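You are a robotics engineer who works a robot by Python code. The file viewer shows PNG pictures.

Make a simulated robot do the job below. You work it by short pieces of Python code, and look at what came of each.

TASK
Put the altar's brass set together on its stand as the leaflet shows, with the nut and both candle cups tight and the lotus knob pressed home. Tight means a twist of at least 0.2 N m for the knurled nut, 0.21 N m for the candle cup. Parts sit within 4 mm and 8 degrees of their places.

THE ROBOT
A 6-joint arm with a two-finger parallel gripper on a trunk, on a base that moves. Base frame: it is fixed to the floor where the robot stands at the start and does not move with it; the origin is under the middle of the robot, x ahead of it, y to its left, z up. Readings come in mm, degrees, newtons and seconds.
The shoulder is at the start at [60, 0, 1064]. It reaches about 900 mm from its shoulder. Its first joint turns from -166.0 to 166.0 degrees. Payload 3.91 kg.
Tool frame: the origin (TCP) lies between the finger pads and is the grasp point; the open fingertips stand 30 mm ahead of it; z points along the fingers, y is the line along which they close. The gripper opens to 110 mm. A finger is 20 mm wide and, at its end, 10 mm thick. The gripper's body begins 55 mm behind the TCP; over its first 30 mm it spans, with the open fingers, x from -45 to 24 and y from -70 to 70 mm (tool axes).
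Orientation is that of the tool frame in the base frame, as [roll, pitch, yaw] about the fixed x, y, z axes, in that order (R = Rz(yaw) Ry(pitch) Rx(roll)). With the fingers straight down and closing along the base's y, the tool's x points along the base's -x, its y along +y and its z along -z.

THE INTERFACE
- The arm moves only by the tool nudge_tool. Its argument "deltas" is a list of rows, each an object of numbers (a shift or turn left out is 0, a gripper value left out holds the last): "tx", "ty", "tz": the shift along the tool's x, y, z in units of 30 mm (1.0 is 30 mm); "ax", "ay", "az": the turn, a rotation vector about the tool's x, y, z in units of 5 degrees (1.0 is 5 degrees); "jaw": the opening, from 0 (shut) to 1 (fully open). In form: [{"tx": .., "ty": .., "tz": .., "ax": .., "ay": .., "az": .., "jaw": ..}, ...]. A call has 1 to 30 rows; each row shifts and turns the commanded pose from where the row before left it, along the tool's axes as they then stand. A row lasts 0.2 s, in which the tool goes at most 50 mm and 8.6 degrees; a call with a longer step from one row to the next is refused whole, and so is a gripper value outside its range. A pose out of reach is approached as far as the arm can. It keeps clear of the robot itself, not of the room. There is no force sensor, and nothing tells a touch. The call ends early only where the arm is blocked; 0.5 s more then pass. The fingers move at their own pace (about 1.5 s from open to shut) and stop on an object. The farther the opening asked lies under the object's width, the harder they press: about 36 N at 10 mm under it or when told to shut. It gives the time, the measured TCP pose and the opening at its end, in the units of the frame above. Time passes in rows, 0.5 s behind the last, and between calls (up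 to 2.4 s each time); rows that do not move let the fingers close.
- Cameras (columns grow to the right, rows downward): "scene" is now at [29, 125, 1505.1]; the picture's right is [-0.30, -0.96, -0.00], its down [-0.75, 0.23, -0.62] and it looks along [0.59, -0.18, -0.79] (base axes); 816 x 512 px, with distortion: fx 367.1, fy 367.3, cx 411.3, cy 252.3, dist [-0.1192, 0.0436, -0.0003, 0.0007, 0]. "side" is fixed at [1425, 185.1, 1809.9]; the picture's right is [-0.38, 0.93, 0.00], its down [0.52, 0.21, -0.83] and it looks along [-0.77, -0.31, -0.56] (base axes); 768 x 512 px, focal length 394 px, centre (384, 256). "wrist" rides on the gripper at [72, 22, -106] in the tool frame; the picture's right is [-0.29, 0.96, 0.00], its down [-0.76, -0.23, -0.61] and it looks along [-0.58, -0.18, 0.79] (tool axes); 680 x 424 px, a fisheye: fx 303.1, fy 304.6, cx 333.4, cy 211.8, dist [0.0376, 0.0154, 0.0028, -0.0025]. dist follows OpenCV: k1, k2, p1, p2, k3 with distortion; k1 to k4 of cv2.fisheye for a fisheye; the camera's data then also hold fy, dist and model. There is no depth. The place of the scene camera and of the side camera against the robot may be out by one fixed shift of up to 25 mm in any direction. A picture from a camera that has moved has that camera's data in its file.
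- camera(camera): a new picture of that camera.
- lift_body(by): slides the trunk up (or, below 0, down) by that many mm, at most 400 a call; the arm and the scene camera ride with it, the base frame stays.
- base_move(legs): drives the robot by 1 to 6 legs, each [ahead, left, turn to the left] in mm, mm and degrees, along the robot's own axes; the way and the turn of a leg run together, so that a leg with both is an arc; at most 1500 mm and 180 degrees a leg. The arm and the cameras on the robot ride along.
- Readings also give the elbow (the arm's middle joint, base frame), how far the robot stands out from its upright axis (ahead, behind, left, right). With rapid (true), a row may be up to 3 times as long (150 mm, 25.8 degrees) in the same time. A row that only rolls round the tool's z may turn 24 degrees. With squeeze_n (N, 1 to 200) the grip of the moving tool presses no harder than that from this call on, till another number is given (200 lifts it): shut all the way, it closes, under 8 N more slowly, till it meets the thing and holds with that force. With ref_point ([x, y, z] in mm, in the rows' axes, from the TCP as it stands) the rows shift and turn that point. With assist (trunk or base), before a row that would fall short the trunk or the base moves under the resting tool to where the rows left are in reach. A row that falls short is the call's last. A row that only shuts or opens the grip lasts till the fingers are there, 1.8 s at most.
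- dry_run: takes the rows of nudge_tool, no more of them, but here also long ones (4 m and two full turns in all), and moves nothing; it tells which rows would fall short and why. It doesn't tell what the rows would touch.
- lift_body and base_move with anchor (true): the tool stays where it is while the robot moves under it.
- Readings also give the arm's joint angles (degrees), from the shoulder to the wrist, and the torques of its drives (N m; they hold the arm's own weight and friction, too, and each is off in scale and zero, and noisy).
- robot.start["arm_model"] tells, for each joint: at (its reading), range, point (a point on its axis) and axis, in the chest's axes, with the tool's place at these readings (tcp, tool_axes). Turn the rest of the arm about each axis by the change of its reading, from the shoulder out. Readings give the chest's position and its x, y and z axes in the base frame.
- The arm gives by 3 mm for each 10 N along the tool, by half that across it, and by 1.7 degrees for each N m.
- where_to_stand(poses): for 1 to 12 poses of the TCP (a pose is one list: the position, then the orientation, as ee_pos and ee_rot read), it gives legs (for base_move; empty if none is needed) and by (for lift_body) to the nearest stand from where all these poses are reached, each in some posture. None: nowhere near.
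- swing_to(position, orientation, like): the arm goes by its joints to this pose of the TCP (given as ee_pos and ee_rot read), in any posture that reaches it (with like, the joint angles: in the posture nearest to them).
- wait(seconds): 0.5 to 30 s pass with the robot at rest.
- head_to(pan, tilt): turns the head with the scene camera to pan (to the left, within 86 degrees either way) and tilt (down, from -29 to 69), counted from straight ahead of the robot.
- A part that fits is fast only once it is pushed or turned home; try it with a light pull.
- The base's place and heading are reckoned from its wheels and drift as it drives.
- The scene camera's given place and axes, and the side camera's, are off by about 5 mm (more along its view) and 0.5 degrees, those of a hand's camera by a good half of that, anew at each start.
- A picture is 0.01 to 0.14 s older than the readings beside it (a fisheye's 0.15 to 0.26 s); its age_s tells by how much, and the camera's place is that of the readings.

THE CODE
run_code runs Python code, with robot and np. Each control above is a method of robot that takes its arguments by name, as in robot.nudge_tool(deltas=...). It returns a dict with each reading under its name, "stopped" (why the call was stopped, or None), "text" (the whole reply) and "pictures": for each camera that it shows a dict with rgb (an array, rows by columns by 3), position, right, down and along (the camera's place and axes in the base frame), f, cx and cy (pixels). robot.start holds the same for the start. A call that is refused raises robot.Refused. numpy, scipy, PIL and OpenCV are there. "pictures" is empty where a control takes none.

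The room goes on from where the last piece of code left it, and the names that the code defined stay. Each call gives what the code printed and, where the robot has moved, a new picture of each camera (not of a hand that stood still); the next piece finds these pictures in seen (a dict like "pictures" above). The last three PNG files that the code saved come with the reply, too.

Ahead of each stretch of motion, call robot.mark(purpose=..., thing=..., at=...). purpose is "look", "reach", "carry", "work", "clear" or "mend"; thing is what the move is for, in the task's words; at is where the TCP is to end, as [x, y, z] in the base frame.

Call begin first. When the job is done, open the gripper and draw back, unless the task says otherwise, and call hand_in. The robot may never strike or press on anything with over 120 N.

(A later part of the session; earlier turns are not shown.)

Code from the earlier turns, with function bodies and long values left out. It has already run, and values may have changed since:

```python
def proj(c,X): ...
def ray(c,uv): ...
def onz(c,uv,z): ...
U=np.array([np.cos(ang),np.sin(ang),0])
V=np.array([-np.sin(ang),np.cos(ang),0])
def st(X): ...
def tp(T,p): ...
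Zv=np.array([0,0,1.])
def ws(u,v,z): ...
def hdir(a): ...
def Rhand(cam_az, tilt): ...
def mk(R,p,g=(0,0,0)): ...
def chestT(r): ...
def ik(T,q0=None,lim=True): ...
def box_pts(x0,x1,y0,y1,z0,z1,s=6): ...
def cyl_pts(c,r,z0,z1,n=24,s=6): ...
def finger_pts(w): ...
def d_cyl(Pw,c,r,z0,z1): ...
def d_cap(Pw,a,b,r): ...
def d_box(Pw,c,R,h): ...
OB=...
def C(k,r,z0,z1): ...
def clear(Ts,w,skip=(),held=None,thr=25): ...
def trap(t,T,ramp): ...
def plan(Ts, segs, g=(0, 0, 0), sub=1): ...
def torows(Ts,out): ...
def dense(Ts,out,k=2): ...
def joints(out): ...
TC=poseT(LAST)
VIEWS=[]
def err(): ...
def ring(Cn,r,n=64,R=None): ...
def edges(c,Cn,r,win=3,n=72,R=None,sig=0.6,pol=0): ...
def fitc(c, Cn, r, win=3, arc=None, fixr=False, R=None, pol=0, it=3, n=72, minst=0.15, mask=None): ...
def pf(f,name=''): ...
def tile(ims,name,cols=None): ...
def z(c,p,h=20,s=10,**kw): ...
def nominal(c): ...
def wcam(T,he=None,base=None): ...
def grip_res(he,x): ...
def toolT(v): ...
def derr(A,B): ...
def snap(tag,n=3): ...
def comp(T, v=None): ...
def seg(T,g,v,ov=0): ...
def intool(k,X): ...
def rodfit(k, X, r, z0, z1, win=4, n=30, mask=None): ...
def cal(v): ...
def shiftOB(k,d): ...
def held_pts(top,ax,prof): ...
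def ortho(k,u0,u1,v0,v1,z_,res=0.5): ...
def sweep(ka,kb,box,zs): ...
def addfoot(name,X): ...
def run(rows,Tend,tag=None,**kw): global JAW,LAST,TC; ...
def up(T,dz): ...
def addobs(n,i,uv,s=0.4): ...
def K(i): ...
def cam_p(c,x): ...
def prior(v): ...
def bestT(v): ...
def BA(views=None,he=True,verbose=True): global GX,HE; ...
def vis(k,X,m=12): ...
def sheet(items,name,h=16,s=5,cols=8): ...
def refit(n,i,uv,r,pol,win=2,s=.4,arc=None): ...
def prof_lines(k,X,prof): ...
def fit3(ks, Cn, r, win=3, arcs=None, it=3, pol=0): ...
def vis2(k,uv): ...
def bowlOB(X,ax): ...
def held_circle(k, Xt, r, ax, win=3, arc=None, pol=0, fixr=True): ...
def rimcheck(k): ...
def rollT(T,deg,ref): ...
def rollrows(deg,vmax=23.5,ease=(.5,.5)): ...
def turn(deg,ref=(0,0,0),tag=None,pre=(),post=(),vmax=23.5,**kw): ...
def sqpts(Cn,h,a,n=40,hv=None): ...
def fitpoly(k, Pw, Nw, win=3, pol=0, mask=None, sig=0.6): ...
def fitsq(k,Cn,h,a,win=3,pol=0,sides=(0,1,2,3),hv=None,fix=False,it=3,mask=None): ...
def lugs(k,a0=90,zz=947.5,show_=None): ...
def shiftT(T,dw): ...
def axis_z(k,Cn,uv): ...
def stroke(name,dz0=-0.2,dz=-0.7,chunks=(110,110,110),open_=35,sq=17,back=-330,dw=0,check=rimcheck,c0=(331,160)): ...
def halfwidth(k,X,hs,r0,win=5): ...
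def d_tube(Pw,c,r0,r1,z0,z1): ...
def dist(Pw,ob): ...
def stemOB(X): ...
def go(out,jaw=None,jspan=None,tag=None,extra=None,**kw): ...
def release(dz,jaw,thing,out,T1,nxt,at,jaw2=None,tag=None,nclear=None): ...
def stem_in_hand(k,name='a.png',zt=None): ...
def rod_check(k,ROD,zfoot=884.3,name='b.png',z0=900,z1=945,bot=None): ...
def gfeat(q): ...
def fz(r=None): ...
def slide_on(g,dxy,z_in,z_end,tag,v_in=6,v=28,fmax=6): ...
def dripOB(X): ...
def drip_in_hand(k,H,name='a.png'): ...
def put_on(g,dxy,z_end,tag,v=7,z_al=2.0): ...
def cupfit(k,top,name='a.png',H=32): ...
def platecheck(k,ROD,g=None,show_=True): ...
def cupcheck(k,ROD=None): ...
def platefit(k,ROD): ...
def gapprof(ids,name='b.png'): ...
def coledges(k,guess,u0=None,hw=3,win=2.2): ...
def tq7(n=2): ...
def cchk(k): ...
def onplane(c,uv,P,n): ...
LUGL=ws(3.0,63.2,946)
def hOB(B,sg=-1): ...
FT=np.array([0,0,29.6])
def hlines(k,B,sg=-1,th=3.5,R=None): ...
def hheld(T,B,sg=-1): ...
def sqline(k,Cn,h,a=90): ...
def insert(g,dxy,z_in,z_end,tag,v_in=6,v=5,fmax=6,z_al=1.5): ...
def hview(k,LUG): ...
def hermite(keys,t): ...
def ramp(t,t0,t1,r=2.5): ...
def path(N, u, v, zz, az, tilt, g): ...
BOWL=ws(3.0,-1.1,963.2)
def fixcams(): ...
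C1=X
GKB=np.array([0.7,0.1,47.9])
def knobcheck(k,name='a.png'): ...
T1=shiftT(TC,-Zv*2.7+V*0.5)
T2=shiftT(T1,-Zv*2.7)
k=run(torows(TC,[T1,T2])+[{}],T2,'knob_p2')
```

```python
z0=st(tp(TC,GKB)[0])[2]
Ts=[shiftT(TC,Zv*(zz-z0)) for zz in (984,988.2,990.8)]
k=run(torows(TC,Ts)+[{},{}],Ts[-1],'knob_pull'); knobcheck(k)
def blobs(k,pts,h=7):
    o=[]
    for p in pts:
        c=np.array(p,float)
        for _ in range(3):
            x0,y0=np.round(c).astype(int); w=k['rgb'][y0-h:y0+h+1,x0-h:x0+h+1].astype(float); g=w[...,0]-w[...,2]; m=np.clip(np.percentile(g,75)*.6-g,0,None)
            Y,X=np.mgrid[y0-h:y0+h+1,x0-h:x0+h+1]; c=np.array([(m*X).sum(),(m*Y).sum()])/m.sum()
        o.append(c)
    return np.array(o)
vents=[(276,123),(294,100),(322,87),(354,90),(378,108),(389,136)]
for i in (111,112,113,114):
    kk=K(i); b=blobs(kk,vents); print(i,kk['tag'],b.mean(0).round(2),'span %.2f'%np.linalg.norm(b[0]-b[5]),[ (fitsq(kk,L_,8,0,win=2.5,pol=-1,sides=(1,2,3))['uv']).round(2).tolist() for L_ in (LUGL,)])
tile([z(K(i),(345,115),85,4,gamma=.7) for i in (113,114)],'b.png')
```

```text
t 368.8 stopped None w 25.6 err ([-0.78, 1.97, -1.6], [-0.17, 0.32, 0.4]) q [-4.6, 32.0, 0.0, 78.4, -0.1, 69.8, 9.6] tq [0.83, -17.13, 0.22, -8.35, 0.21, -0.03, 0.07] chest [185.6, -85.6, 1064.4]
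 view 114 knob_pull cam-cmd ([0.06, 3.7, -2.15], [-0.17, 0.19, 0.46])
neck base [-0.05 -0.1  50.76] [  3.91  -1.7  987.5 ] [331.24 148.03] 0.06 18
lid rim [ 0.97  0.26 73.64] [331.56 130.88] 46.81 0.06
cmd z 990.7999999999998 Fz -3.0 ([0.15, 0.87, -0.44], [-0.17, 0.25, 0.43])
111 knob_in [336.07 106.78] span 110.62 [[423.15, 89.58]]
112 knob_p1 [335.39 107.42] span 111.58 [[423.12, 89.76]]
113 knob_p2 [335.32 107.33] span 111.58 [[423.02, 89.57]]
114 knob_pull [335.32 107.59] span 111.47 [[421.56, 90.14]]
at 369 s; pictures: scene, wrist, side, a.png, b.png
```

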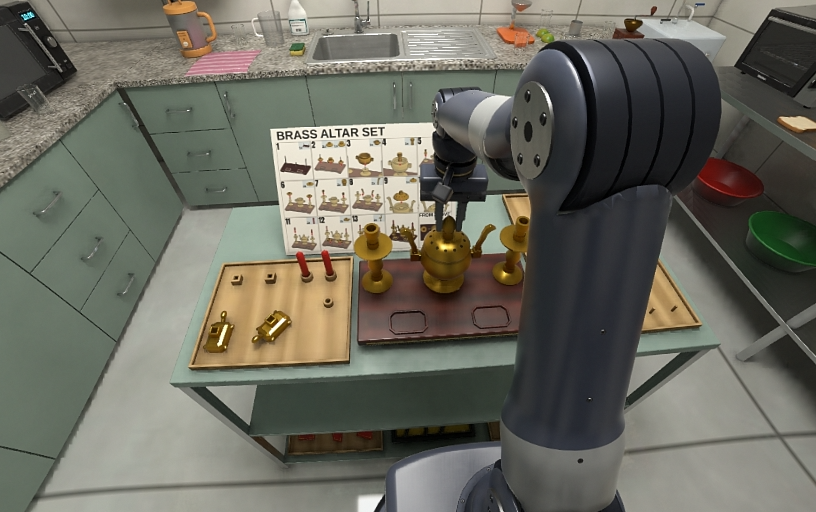

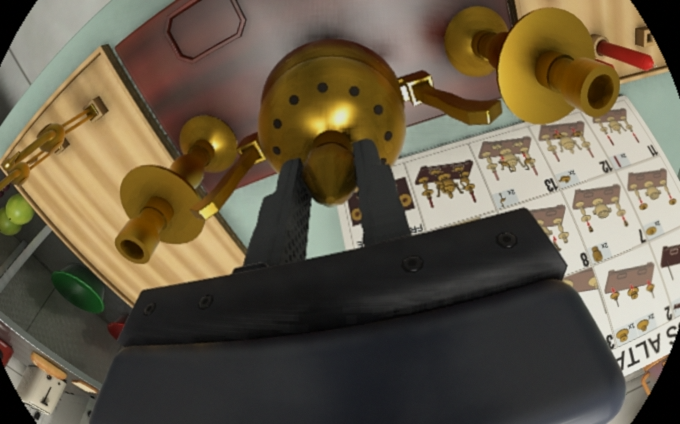

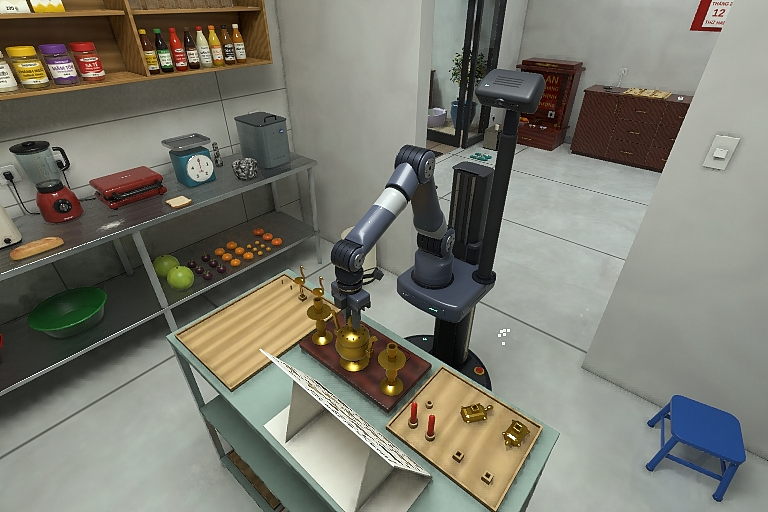

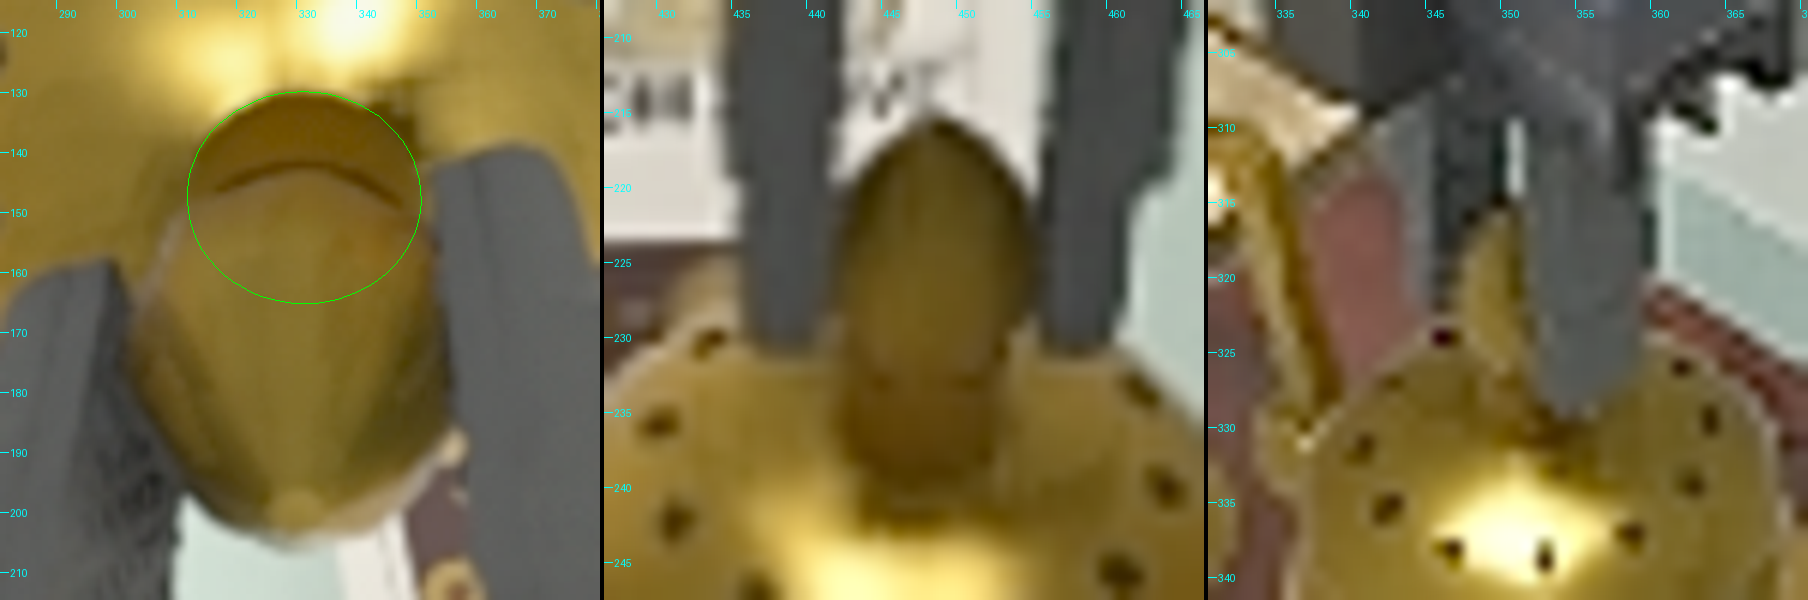

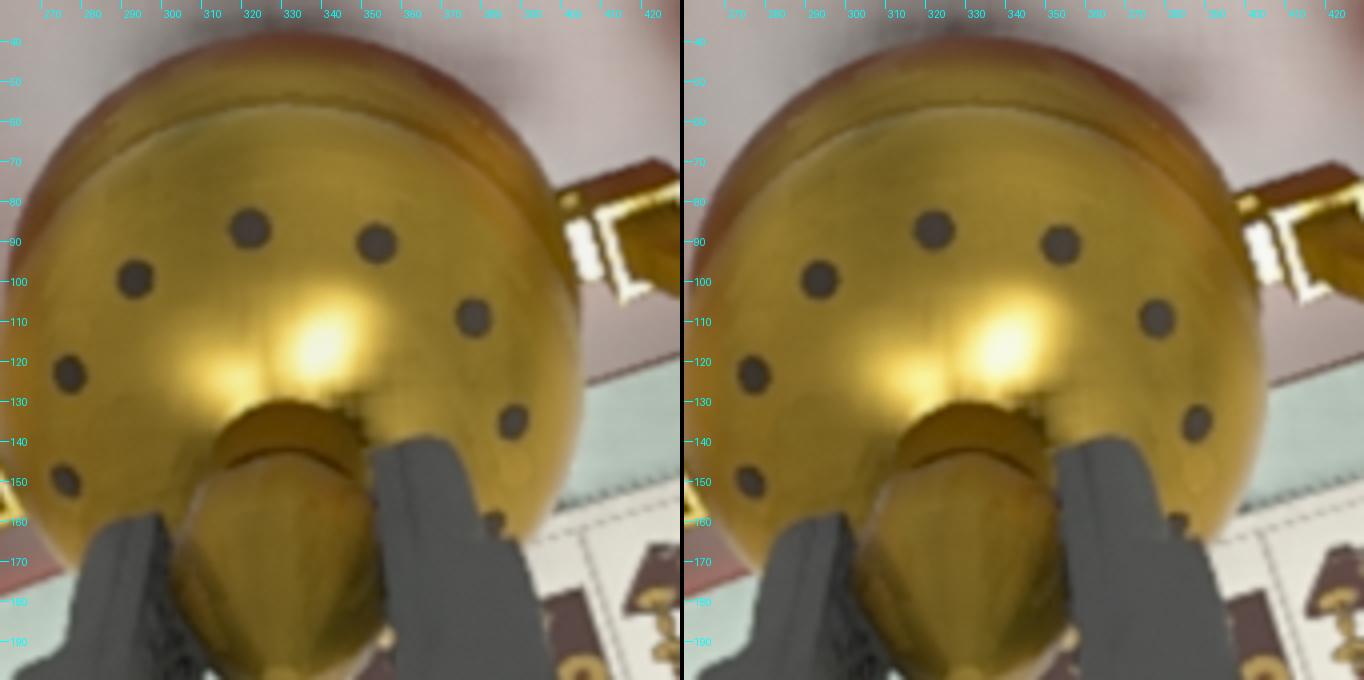

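```python
OB['knobC']=[('cyl',BOWL*[1,1,0],14,1001,1026),('cyl',BOWL*[1,1,0],8,1001,1037)]
T1=up(TC,-3.3); p0=tp(T1,FT)[0]; print(st(p0))
RCa=Rhand(150,0); CA1=ws(43.3,308.0,880); pre=CA1*[1,1,0]+Zv*936
outH=plan(T1,[(p0*[1,1,0]+Zv*1048,None,24,0),(pre*[1,1,0]+Zv*1048,RCa,38,1.4),(pre,None,32,4.0)],FT)
c=clear(dense(T1,outH,3),36,thr=25); print(len(outH),c); print(joints(outH))
for T in outH: print(st(tp(T,FT)[0]))
print(clear(dense(outH[-1],[mk(RCa,CA1,FT)],6),32,thr=25))
```

```text
[   3.94   -2.31 1005.8 ]
15 {('fing', 'lidC'): (8.9, 0), ('fing', 'knobC'): (2.9, 0), ('fing', 'candle1'): (19.1, 44)}
('qmin', array([-34.07,  29.94,   0.  ,  41.13,   0.02,  70.13,   9.73]), 'qmax', array([-4.39, 59.27,  0.  , 78.05,  0.05, 85.25, 64.42]), 'end', array([-34.07,  59.27,   0.  ,  43.74,   0.02,  76.93,  64.42]), 'step', array([4.07, 4.76, 0.  , 5.76, 0.15, 3.19, 7.08]))
[   3.94   -2.31 1012.49]
[   3.94   -2.31 1031.88]
[   4.63    3.17 1045.96]
[   7.19   23.29 1048.  ]
[  11.51   57.35 1048.  ]
[  16.24   94.67 1048.  ]
[  20.97  131.99 1048.  ]
[  25.71  169.3  1048.  ]
[  30.44  206.62 1047.98]
[  35.17  243.94 1040.94]
[  39.63  279.05 1021.35]
[ 42.4  300.91 991.03]
[ 43.3  308.   961.08]
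[ 43.3  308.   942.27]
[ 43.3 308.  936. ]
{('fing', 'candle1'): (7.7, 5), ('fing', 'candle2'): (14.0, 5)}
at 369 s; pictures: none, as the robot has not moved
```

```python
outH=plan(T1,[(p0*[1,1,0]+Zv*1052,None,24,0),(pre*[1,1,0]+Zv*1052,RCa,38,1.2),(pre,None,32,4.0)],FT)
run(torows(TC,[T1]),T1); print(fz())
k=release(0,38,'lotus knob',outH,T1,'candle',mk(RCa,CA1,FT)[:3,3],jaw2=32,nclear=5,tag='c1_pre')
X=onz(k,proj(k,C1)[0],919)
fo=fitc(k,ws(44,307,843),12.5,win=4,arc=[(160,20)]); print('holder',intool(k,fo['C']),st(fo['C']),fo['r'],fo['mad'])
fs=fitc(k,C1-Zv*6.5,7.7,win=4); print('shoulder',intool(k,fs['C']),st(fs['C']),fs['r'],fs['mad'])
print(derr(k['T'],TC))
tile([z(k,(331,135),50,9,lines=[fo['line'],fs['line']],gamma=.7),z(k,(331,135),50,9,gamma=.7)],'a.png')
S_,D_=fixcams(); tile([z(S_,(447,240),36,10,gamma=.7),z(D_,(352,333),30,12,gamma=.7)],'b.png')
```

```text
t 369.2 stopped None w 25.6 err ([0.05, 2.34, -0.2], [-0.28, 0.22, 0.4]) q [-4.7, 32.1, 0.0, 78.6, -0.1, 69.5, 9.6] tq [0.33, -13.35, -0.05, -6.07, 0.35, -0.02, 0.07] chest [185.3, -85.5, 1064.7]
5.0
t 370.1 stopped None w 37.8 err ([-1.22, 1.72, -1.2], [-0.27, 0.32, 0.4]) q [-4.6, 32.2, 0.0, 78.7, -0.1, 69.3, 9.6] tq [0.79, -15.5, -0.06, -6.8, 0.23, 0.0, 0.1] chest [185.4, -85.5, 1064.5]
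t 373.8 stopped None w 32.8 err ([-2.46, 1.89, -2.5], [-0.21, 0.24, 0.5]) q [-34.3, 59.2, 0.0, 44.1, 0.0, 77.0, 64.1] tq [0.75, -23.15, 0.01, -7.23, 0.24, -0.01, 0.07] chest [185.9, -84.5, 1065.3]
 view 115 c1_pre cam-cmd ([-2.01, 3.2, -1.03], [-0.26, 0.2, 0.5])
holder [ -1.52   0.14 122.21] [ 43.55 307.61 843.  ] 9.79659020777022 0.07267514022579746
shoulder [-0.96 -0.06 52.68] [ 43.21 307.99 912.54] 7.699636396866988 0.06645869078098521
([-0.69, 0.74, -0.39], [-0.24, 0.22, 0.5])
at 374 s; pictures: scene, wrist, side, a.png, b.png
```

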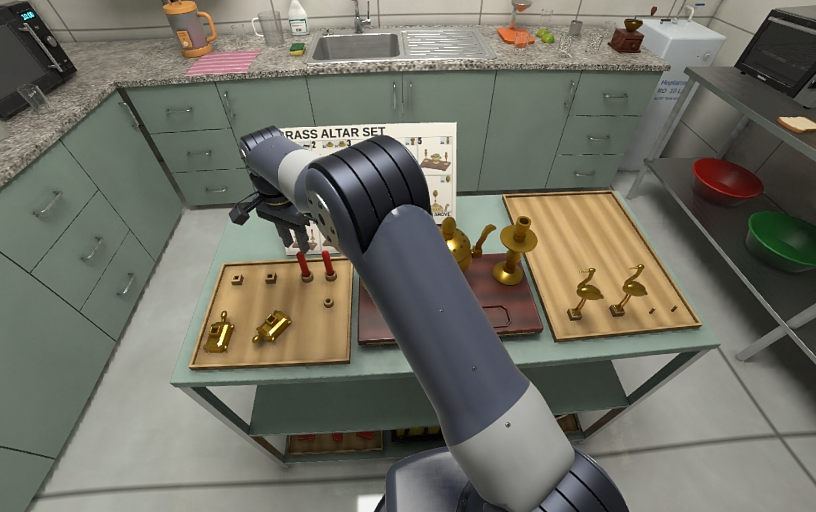

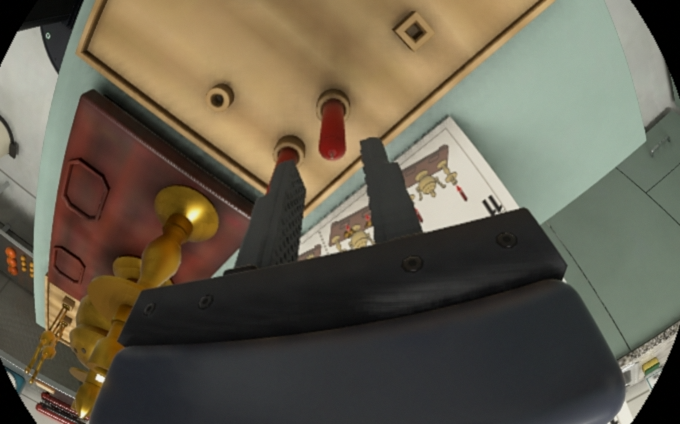

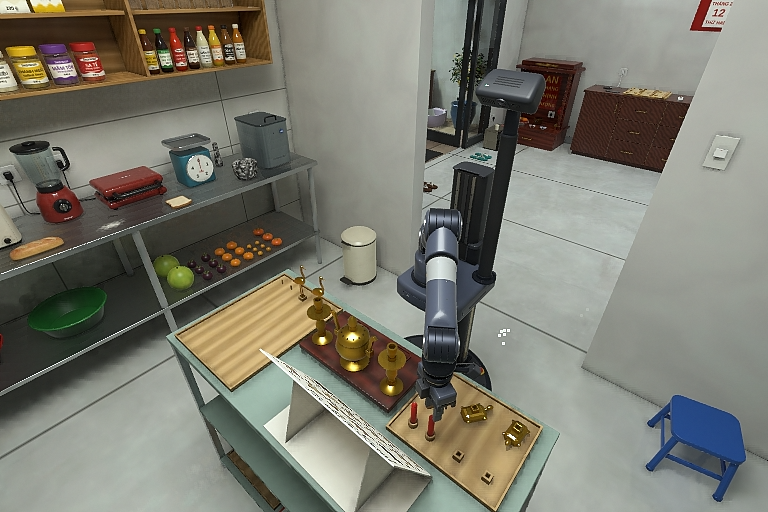

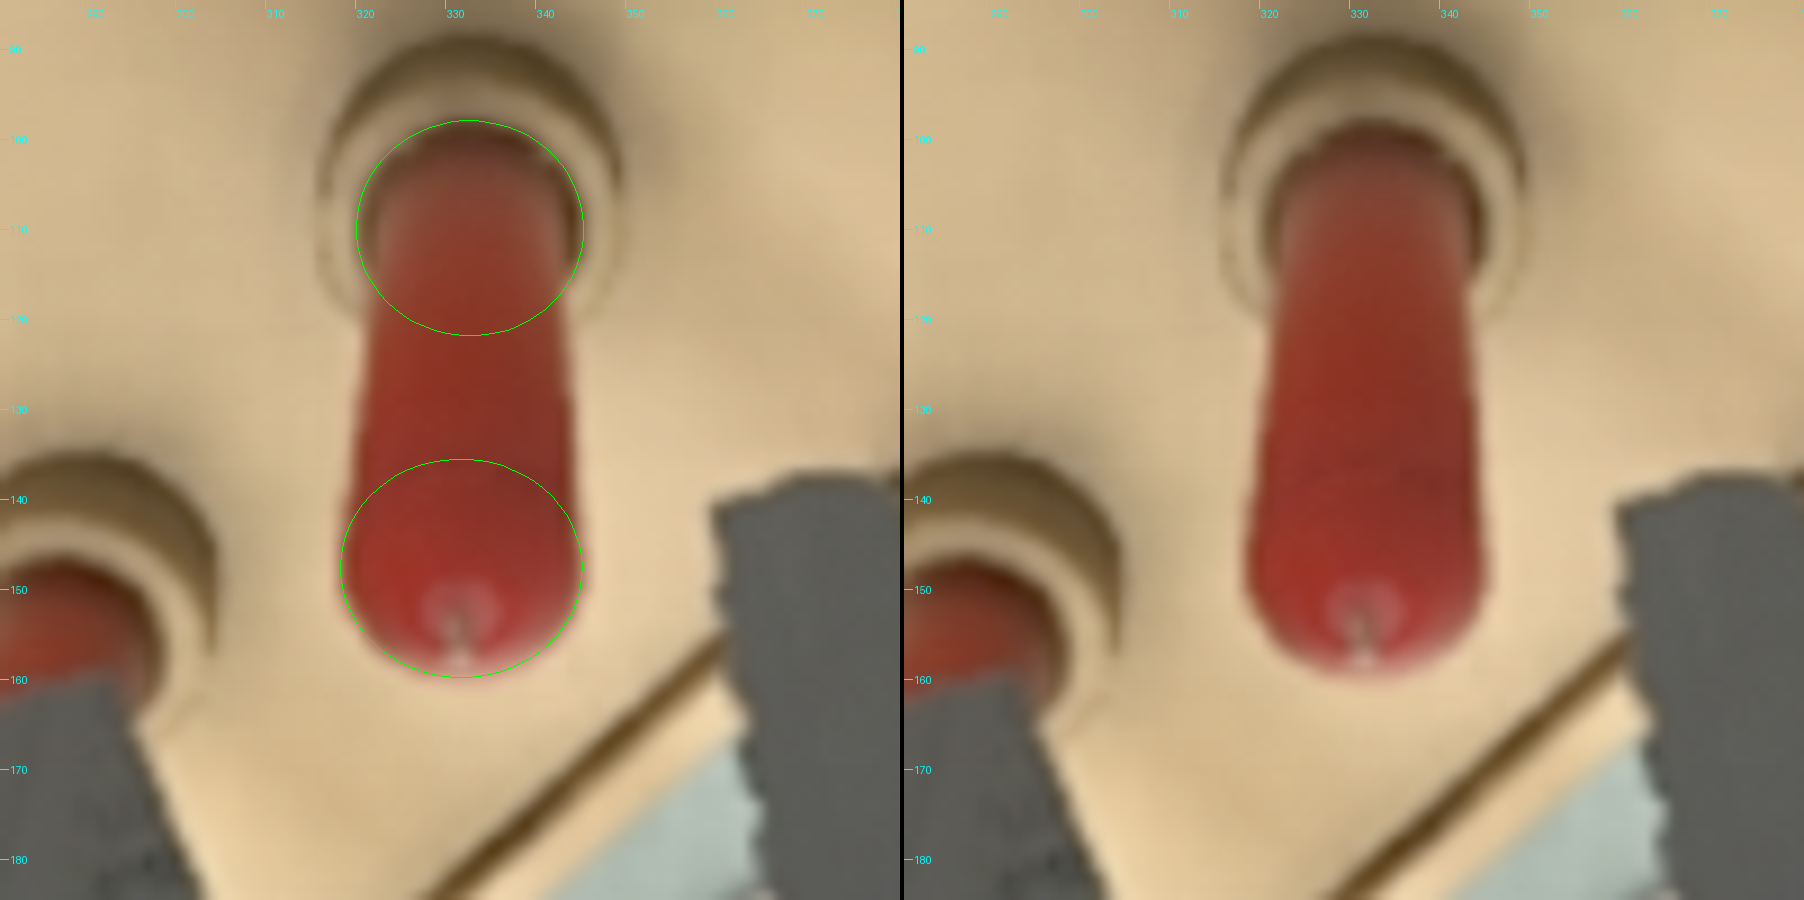

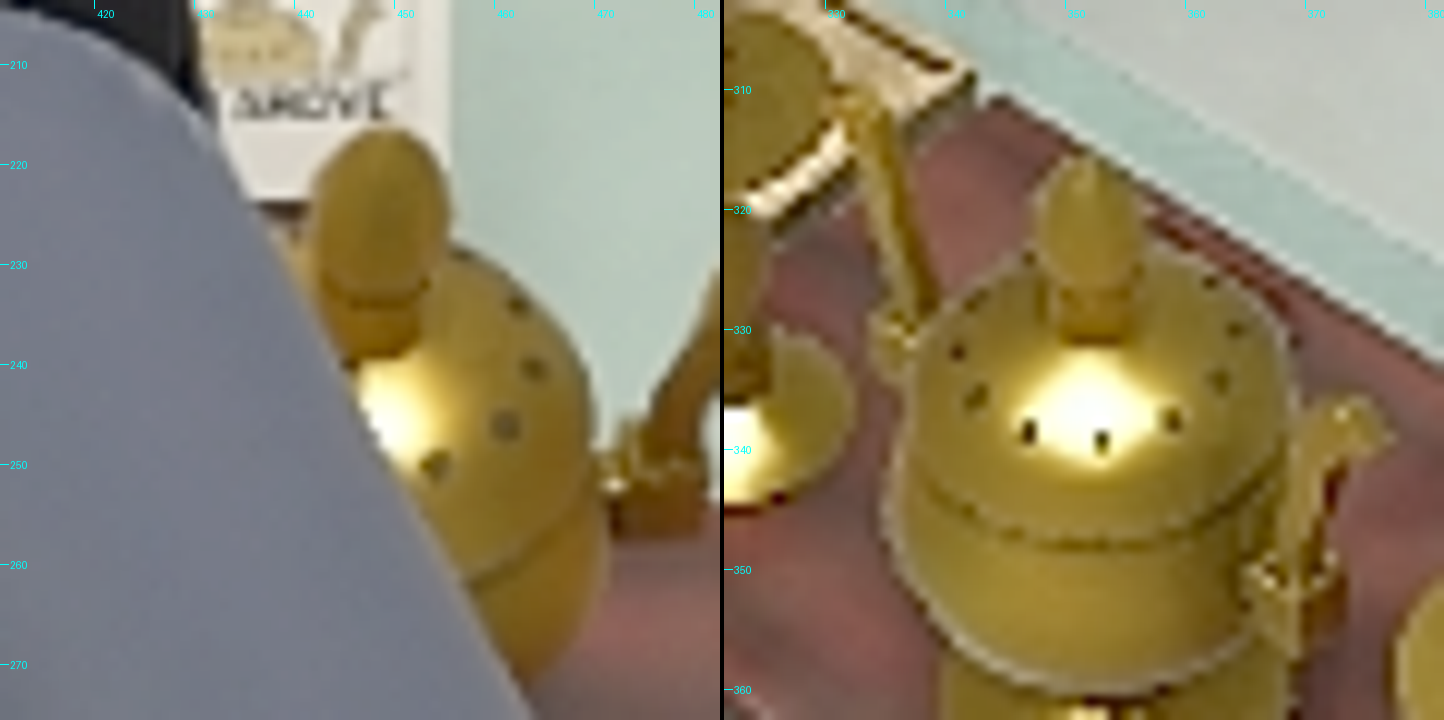

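```python
off=k['T'][:3,3]-TC[:3,3]
tgt=ws(43.3,307.8,880)-off*[1,1,0]*0.7
k=go(plan(TC,[(tgt,None,20,0)],FT),extra=[{},{'jaw':0},{}],tag='c1_grip',squeeze_n=22); print(fz())
def candlefit(k,HB):
    fo=fitc(k,HB,9.8,win=3,arc=[(200,340)],pol=1,fixr=True); print('holder',intool(k,fo['C']).round(2),st(fo['C']),round(fo['mad'],2),fo['n'])
    fs=fitc(k,HB*[1,1,0]+Zv*912.5,7.7,win=4,arc=[(20,160)],fixr=True); print('shoulder',intool(k,fs['C']).round(2),st(fs['C']),round(fs['mad'],2),fs['n'])
    print(derr(k['T'],TC))
    tile([z(k,(331,172),60,8,lines=[fo['line'],fs['line']]+prof_lines(k,HB*[1,1,0]+Zv*919,[(0,2.3),(76,7.7)]),gamma=.7),z(k,(331,172),60,8,gamma=.7)],'a.png'); return fo,fs
fo,fs=candlefit(k,ws(43.4,307.7,843))
```

```text
t 376.5 stopped None w 15.0 err ([-4.19, 1.25, -3.3], [-0.27, -0.07, 0.5]) q [-34.4, 62.9, 0.0, 47.0, -0.4, 70.1, 64.4] tq [0.69, -22.99, -0.18, -6.7, 0.24, 0.04, 0.1] chest [185.9, -84.5, 1065.3]
 view 116 c1_grip cam-cmd ([-3.05, 3.79, -2.31], [-0.44, -0.18, 0.47])
0.7
holder [-0.64  0.21 64.7 ] [ 41.67 308.37 843.  ] 0.06 26
shoulder [-3.26  0.17 -4.79] [ 43.77 307.48 912.5 ] 0.29 18
([-2.92, 1.62, -1.9], [-0.36, -0.13, 0.49])
at 377 s; pictures: scene, wrist, side, a.png
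```

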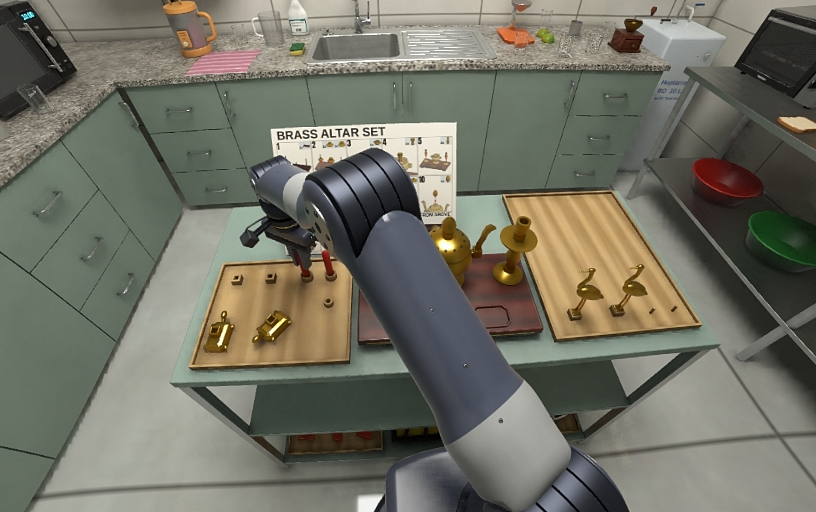

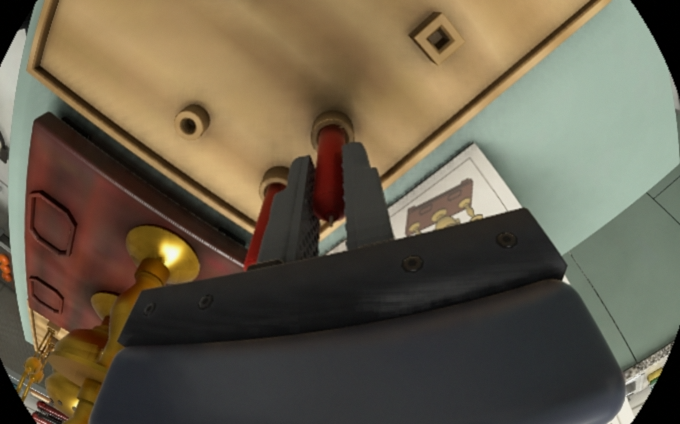

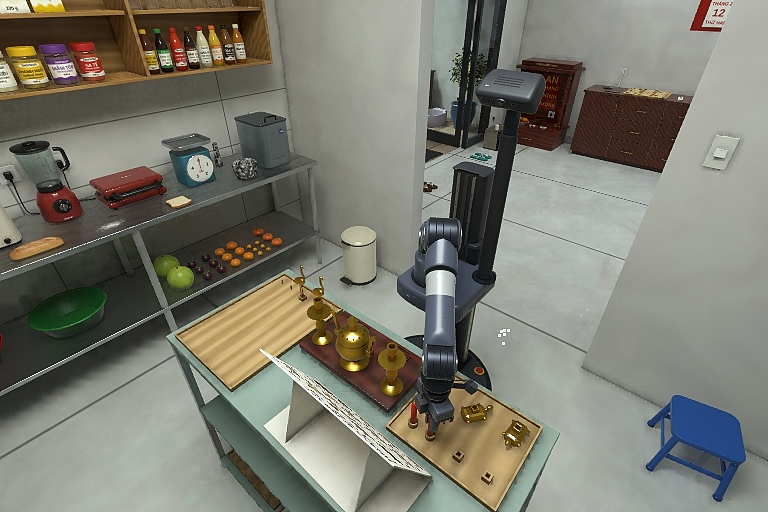

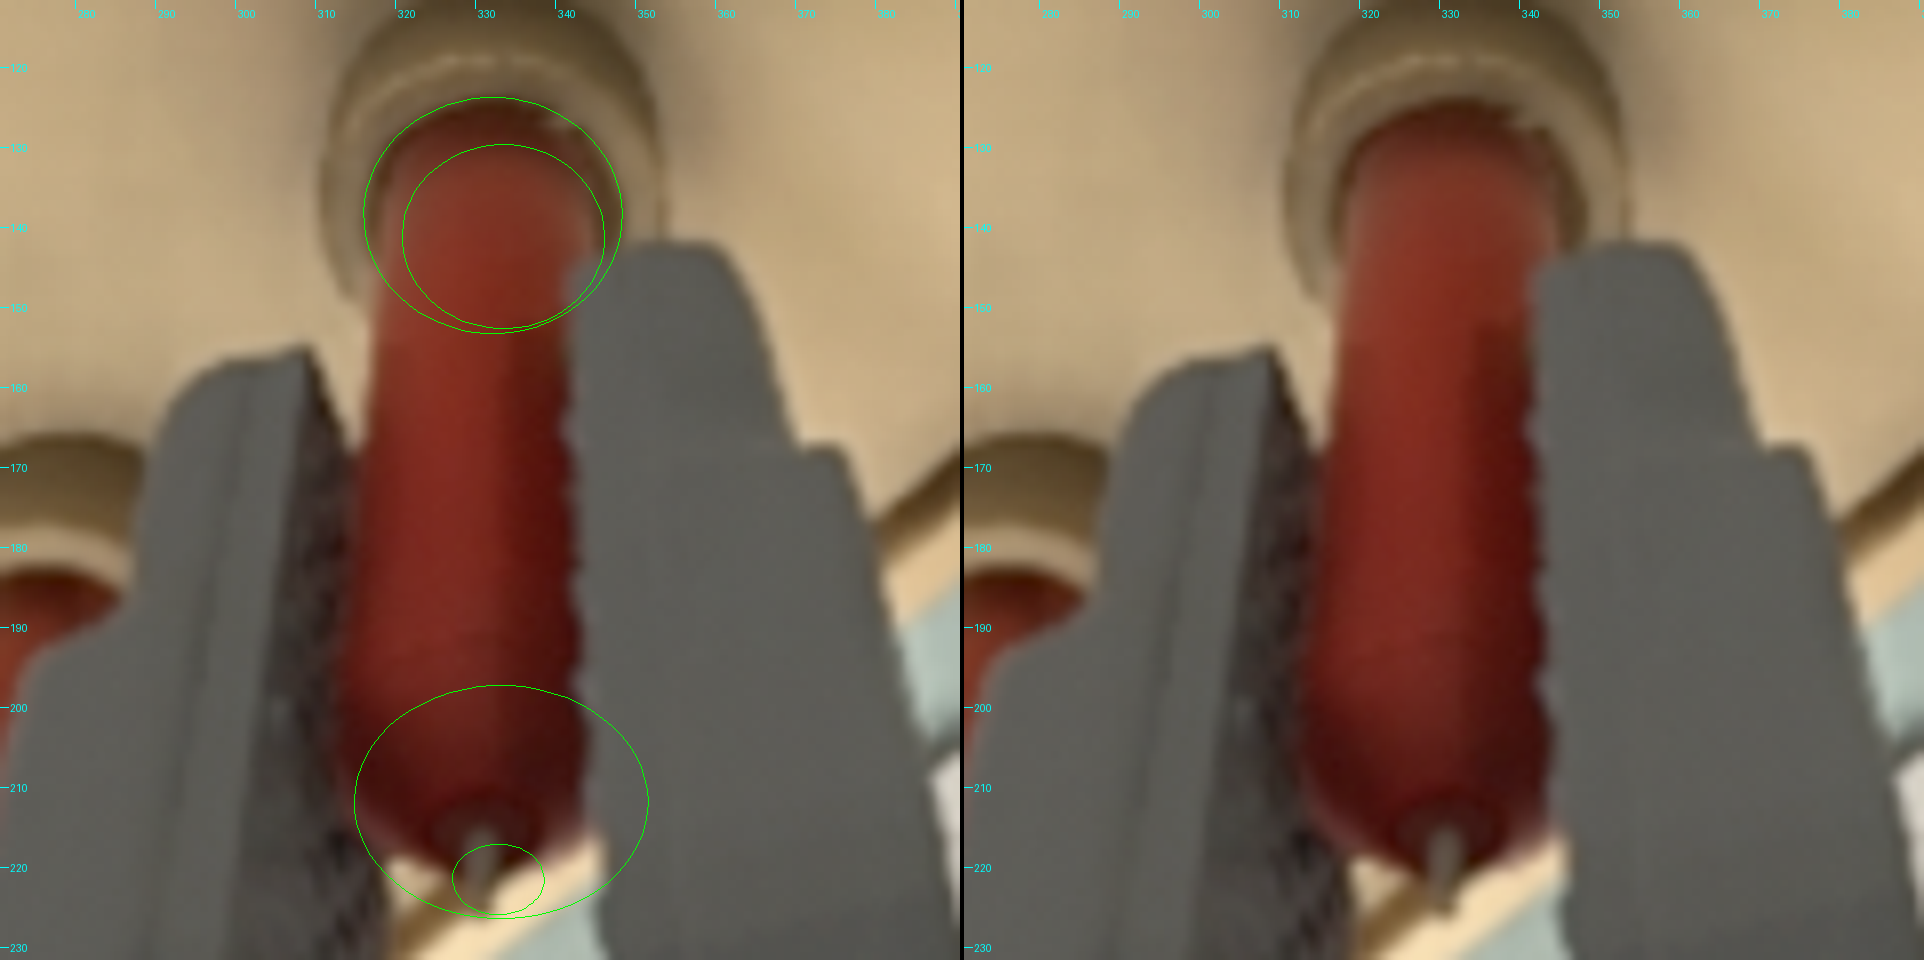

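```python
def ontz(k,uv,zt):
    o=intool(k,k['position']); d=ray(k,uv)[0]@k['T'][:3,:3]; return o+d*(zt-o[2])/d[2]
def tproj(k,P): return proj(k,tp(k['T'],np.atleast_2d(P)))
print('cone top',ontz(k,(330.8,215.3),-9.2).round(2),'holder',ontz(k,fo['uv'],66.3).round(2))
GCB=np.array([-0.7,0,81.3]); OB.pop('candle1',None)
hp=held_pts(np.array([0,0,-9.2]),np.array([0,0,-1.]),[(0,2.3),(7,7.7),(25,7.7),(45,7.7),(60,7.7),(75,7.7),(90.5,7.7)])
p0=tp(TC,GCB)[0]; CUPR=ws(3.3,-146.9,1019); CUPL=ws(2.7,144.9,1019); over=CUPR+Zv*22
RC2=Rhand(135,0)
outH=plan(TC,[(p0+Zv*20,None,9,0),(p0*[1,1,0]+Zv*1053,None,40,1.6),(over*[1,1,0]+Zv*1053,RC2,42,3.8),(over,None,7,2.8)],GCB)
c=clear(dense(TC,outH,3),15,held=hp,thr=25); print(len(outH),c); print(joints(outH))
for T in outH: print(st(tp(T,GCB)[0]))
print(robot.dry_run(deltas=torows(TC,outH))['text'][:300])
```

```text
cone top [-1.15 -0.19 -9.2 ] holder [-1.31 -0.01 66.3 ]
21 {('fing', 'candle2'): (19.7, 0), ('held', 'table'): (2.0, 0), ('held', 'knobC'): (16.0, 45), ('held', 'cupR'): (21.5, 62)}
('qmin', array([-33.9 ,  28.21,   0.  ,  35.46,   0.06,  70.52,  32.2 ]), 'qmax', array([13.13, 62.98,  0.  , 67.73,  0.11, 93.82, 64.23]), 'end', array([13.13, 29.19,  0.  , 67.73,  0.11, 83.06, 32.2 ]), 'step', array([4.92, 4.85, 0.  , 6.3 , 0.46, 5.4 , 3.57]))
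[ 44.39 306.93 830.26]
[ 44.39 306.93 836.12]
[ 44.39 306.93 843.86]
[ 44.39 306.93 857.22]
[ 44.39 306.93 882.58]
[ 44.39 306.93 920.41]
[ 44.35 306.53 959.73]
[ 43.3  294.87 999.04]
[  40.78  267.03 1032.11]
[  37.13  226.76 1049.79]
[  33.41  185.64 1053.  ]
[  29.69  144.53 1053.  ]
[  25.96  103.42 1053.  ]
[  22.24   62.31 1053.  ]
[  18.52   21.2  1053.  ]
[  14.8   -19.92 1053.  ]
[  11.07  -61.03 1053.  ]
[   7.38 -101.87 1052.53]
[   4.65 -131.94 1048.63]
[   3.4  -145.85 1042.97]
[   3.3 -146.9 1041. ]
every row is in reach
at 377 s; pictures: scene, wrist, side
```

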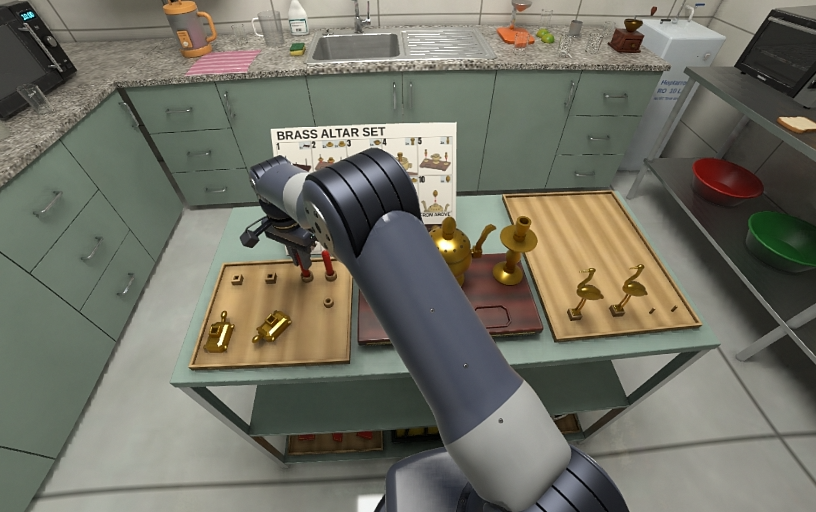

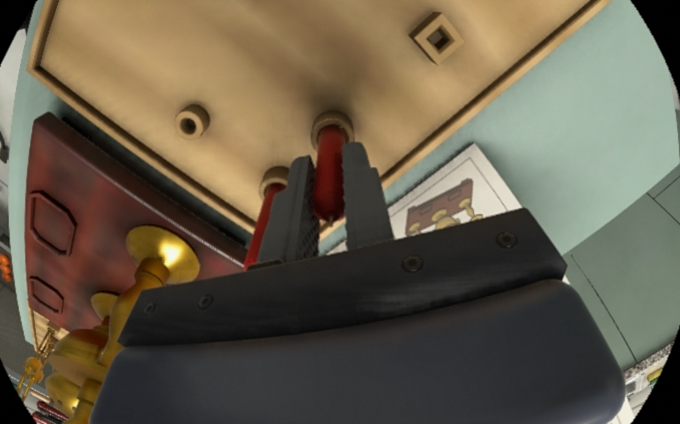

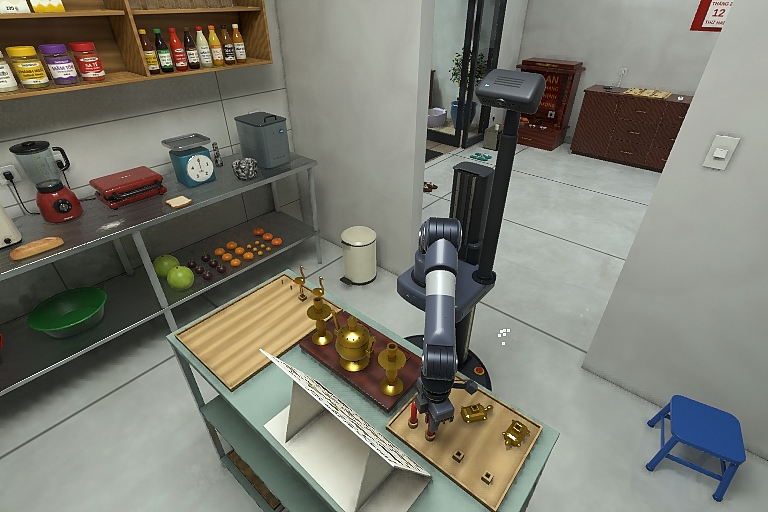

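```python
robot.mark(purpose='carry',thing='candle',at=mk(RC2,CUPR-Zv*18,GCB)[:3,3].tolist())
k=go(outH,tag='c1_over',extra=[{},{}]); print(fz())
def cupover(k,CUP,GCB):
    Bk=tp(k['T'],GCB)[0]
    fb=fitc(k,Bk,7.7,win=3,arc=[(205,335)],fixr=True); print('candle bottom',intool(k,fb['C']).round(2),st(fb['C']),round(fb['mad'],2),fb['n'])
    fh=fitc(k,CUP,9.1,win=3.5,pol=1,arc=[(160,20)]); print('hole',intool(k,fh['C']).round(2),st(fh['C']),round(fh['r'],2),round(fh['mad'],2),fh['n'])
    fo=fitc(k,fh['C'],13.75,win=2.5,arc=[(140,40)]); print('outer',intool(k,fo['C']).round(2),st(fo['C']),round(fo['r'],2),round(fo['mad'],2),fo['n'])
    fp=fitc(k,CUP*[1,1,0]+Zv*972,37.5,win=3,arc=[(160,20)]); print('plate',intool(k,fp['C']).round(2),st(fp['C']),round(fp['r'],2),round(fp['mad'],2),fp['n'])
    print(derr(k['T'],TC))
    tile([z(k,(331,122),30,15,lines=[fb['line'],fh['line'],fo['line']],gamma=.6),z(k,(331,122),30,15,gamma=.6)],'a.png'); return fb,fh,fo
fb,fh,fo=cupover(k,CUPR,GCB+[-0.6,0,0])
```

```text
t 381.5 stopped None w 15.0 err ([-0.2, 2.15, -1.3], [-0.07, 0.35, 0.5]) q [12.7, 29.1, 0.0, 67.7, -0.2, 83.3, 32.3] tq [0.43, -15.58, 0.02, -7.36, 0.25, 0.04, 0.14] chest [186.5, -85.1, 1065.0]
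 view 117 c1_over cam-cmd ([-0.29, 3.08, -1.38], [-0.35, 0.29, 0.4])
-0.3
candle bottom [-1.39 -0.64 81.3 ] [   3.1  -147.37 1040.8 ] 0.13 21
hole [  0.67  -0.55 103.11] [   1.57 -145.93 1019.  ] 9.08 0.23 45
outer [ -0.8   -0.59 103.11] [   2.59 -147.   1019.  ] 13.86 0.09 45
plate [ -1.36  -0.04 150.1 ] [   3.11 -147.16  972.  ] 37.97 0.08 44
([0.2, 0.77, -0.2], [-0.21, 0.32, 0.45])
at 381 s; pictures: scene, wrist, side, a.png
```

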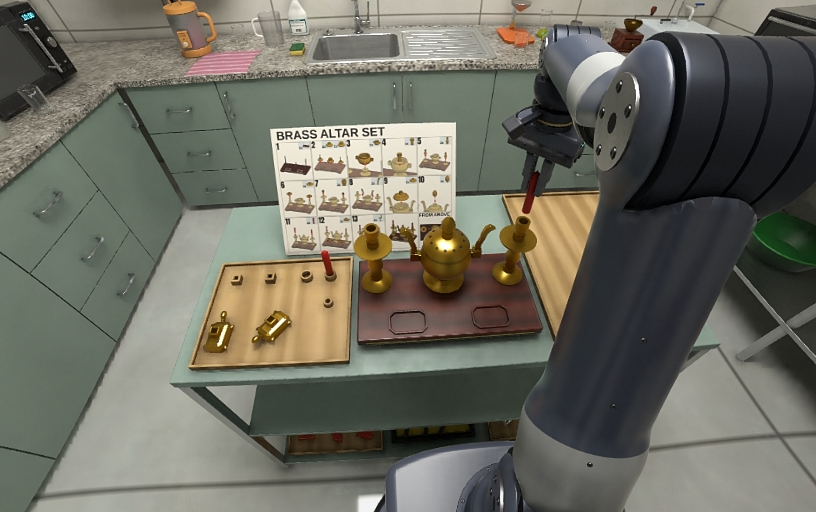

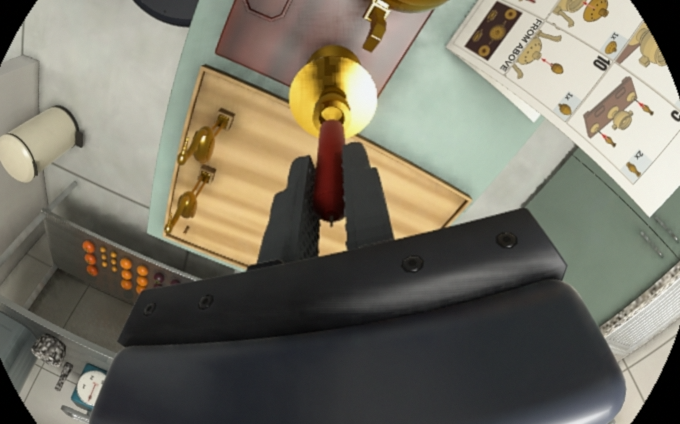

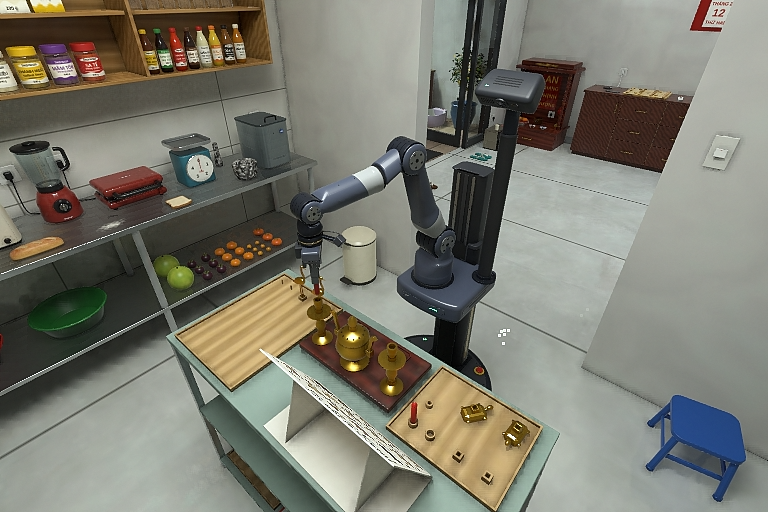

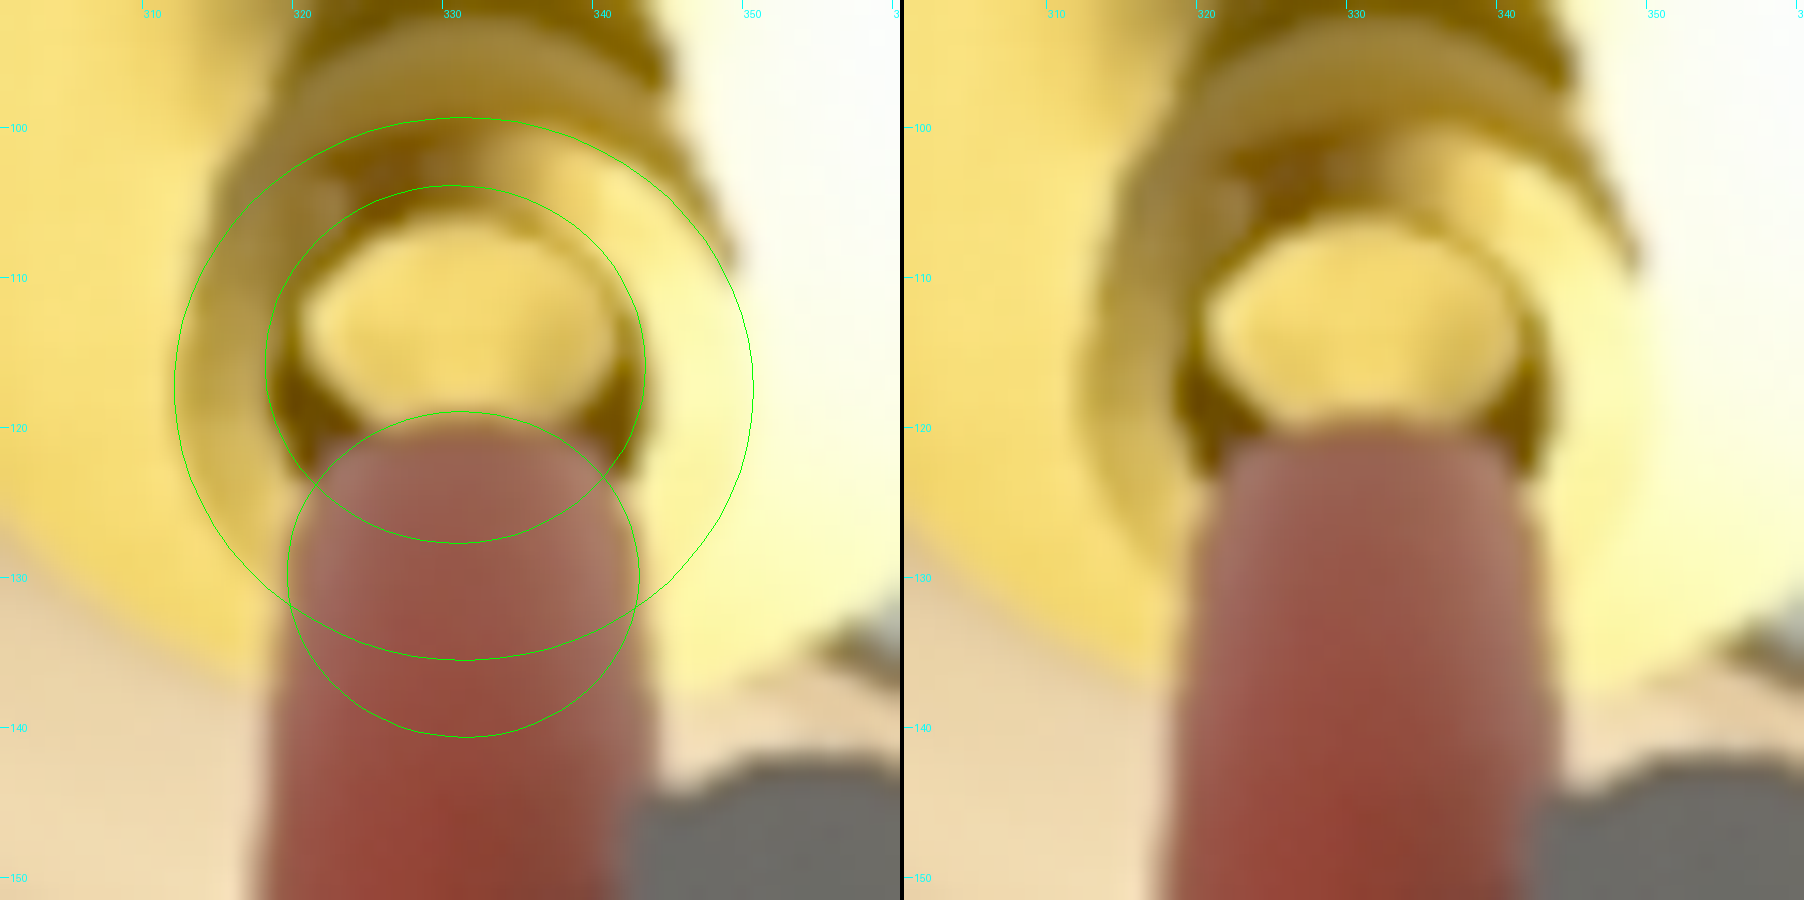

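```python
k=insert(GCB,TC[:3,:3]@np.array([0.4,0.1,0]),1013.5,999.3,'c1_in',v_in=9,v=5,fmax=6)
def cupin(k,CUP):
    fo=fitc(k,CUP,13.75,win=3,arc=[(150,30)]); print('cup top',intool(k,k['position']+(fo['C']-k['position'])*13.8/fo['r']).round(2),intool(k,fo['C']).round(2),fo['uv'].round(2),round(fo['r'],2),round(fo['mad'],2))
    fp=fitc(k,CUP*[1,1,0]+Zv*972,37.5,win=3,arc=[(160,20)]); print('plate',intool(k,k['position']+(fp['C']-k['position'])*37.8/fp['r']).round(2),fp['uv'].round(2),round(fp['r'],2))
    print(derr(k['T'],TC),'cmd',st(tp(TC,GCB)[0]),'Fz',fz())
    tile([z(k,(331,170),60,7,lines=[fo['line'],fp['line']],gamma=.6),z(K(len(VIEWS)-2),(331,170),60,7,gamma=.6)],'a.png')
cupin(k,CUPR)
```

```text
t 383.1 stopped None w 15.0 err ([1.11, 0.05, -0.2], [-0.14, 0.28, 0.5]) q [12.7, 30.1, 0.0, 70.9, -0.3, 79.1, 32.4] tq [0.19, -15.49, -0.09, -6.84, 0.26, 0.02, 0.13] chest [186.5, -85.1, 1065.0]
Fz -0.3 0.2
t 384.5 stopped None w 15.0 err ([0.01, 1.48, 0.3], [-0.42, 0.14, 0.3]) q [12.5, 30.7, 0.0, 72.4, -0.6, 76.9, 32.6] tq [-1.03, -14.26, -0.1, -6.77, 0.91, 0.32, 0.12] chest [186.4, -85.4, 1065.0]
 view 118 c1_in cam-cmd ([-0.2, 2.53, 0.24], [-0.55, 0.16, 0.33])
Fz 3.0
cup top [-0.94 -0.43 64.31] [-0.02 -0.12 62.13] [331.33 139.81] 13.62 0.07
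plate [ -0.62   0.45 110.71] [332.78 113.79] 37.52
([0.27, 0.5, 0.53], [-0.49, 0.15, 0.32]) cmd [   3.09 -146.55  999.3 ] Fz 3.0
at 385 s; pictures: scene, wrist, side, a.png
```

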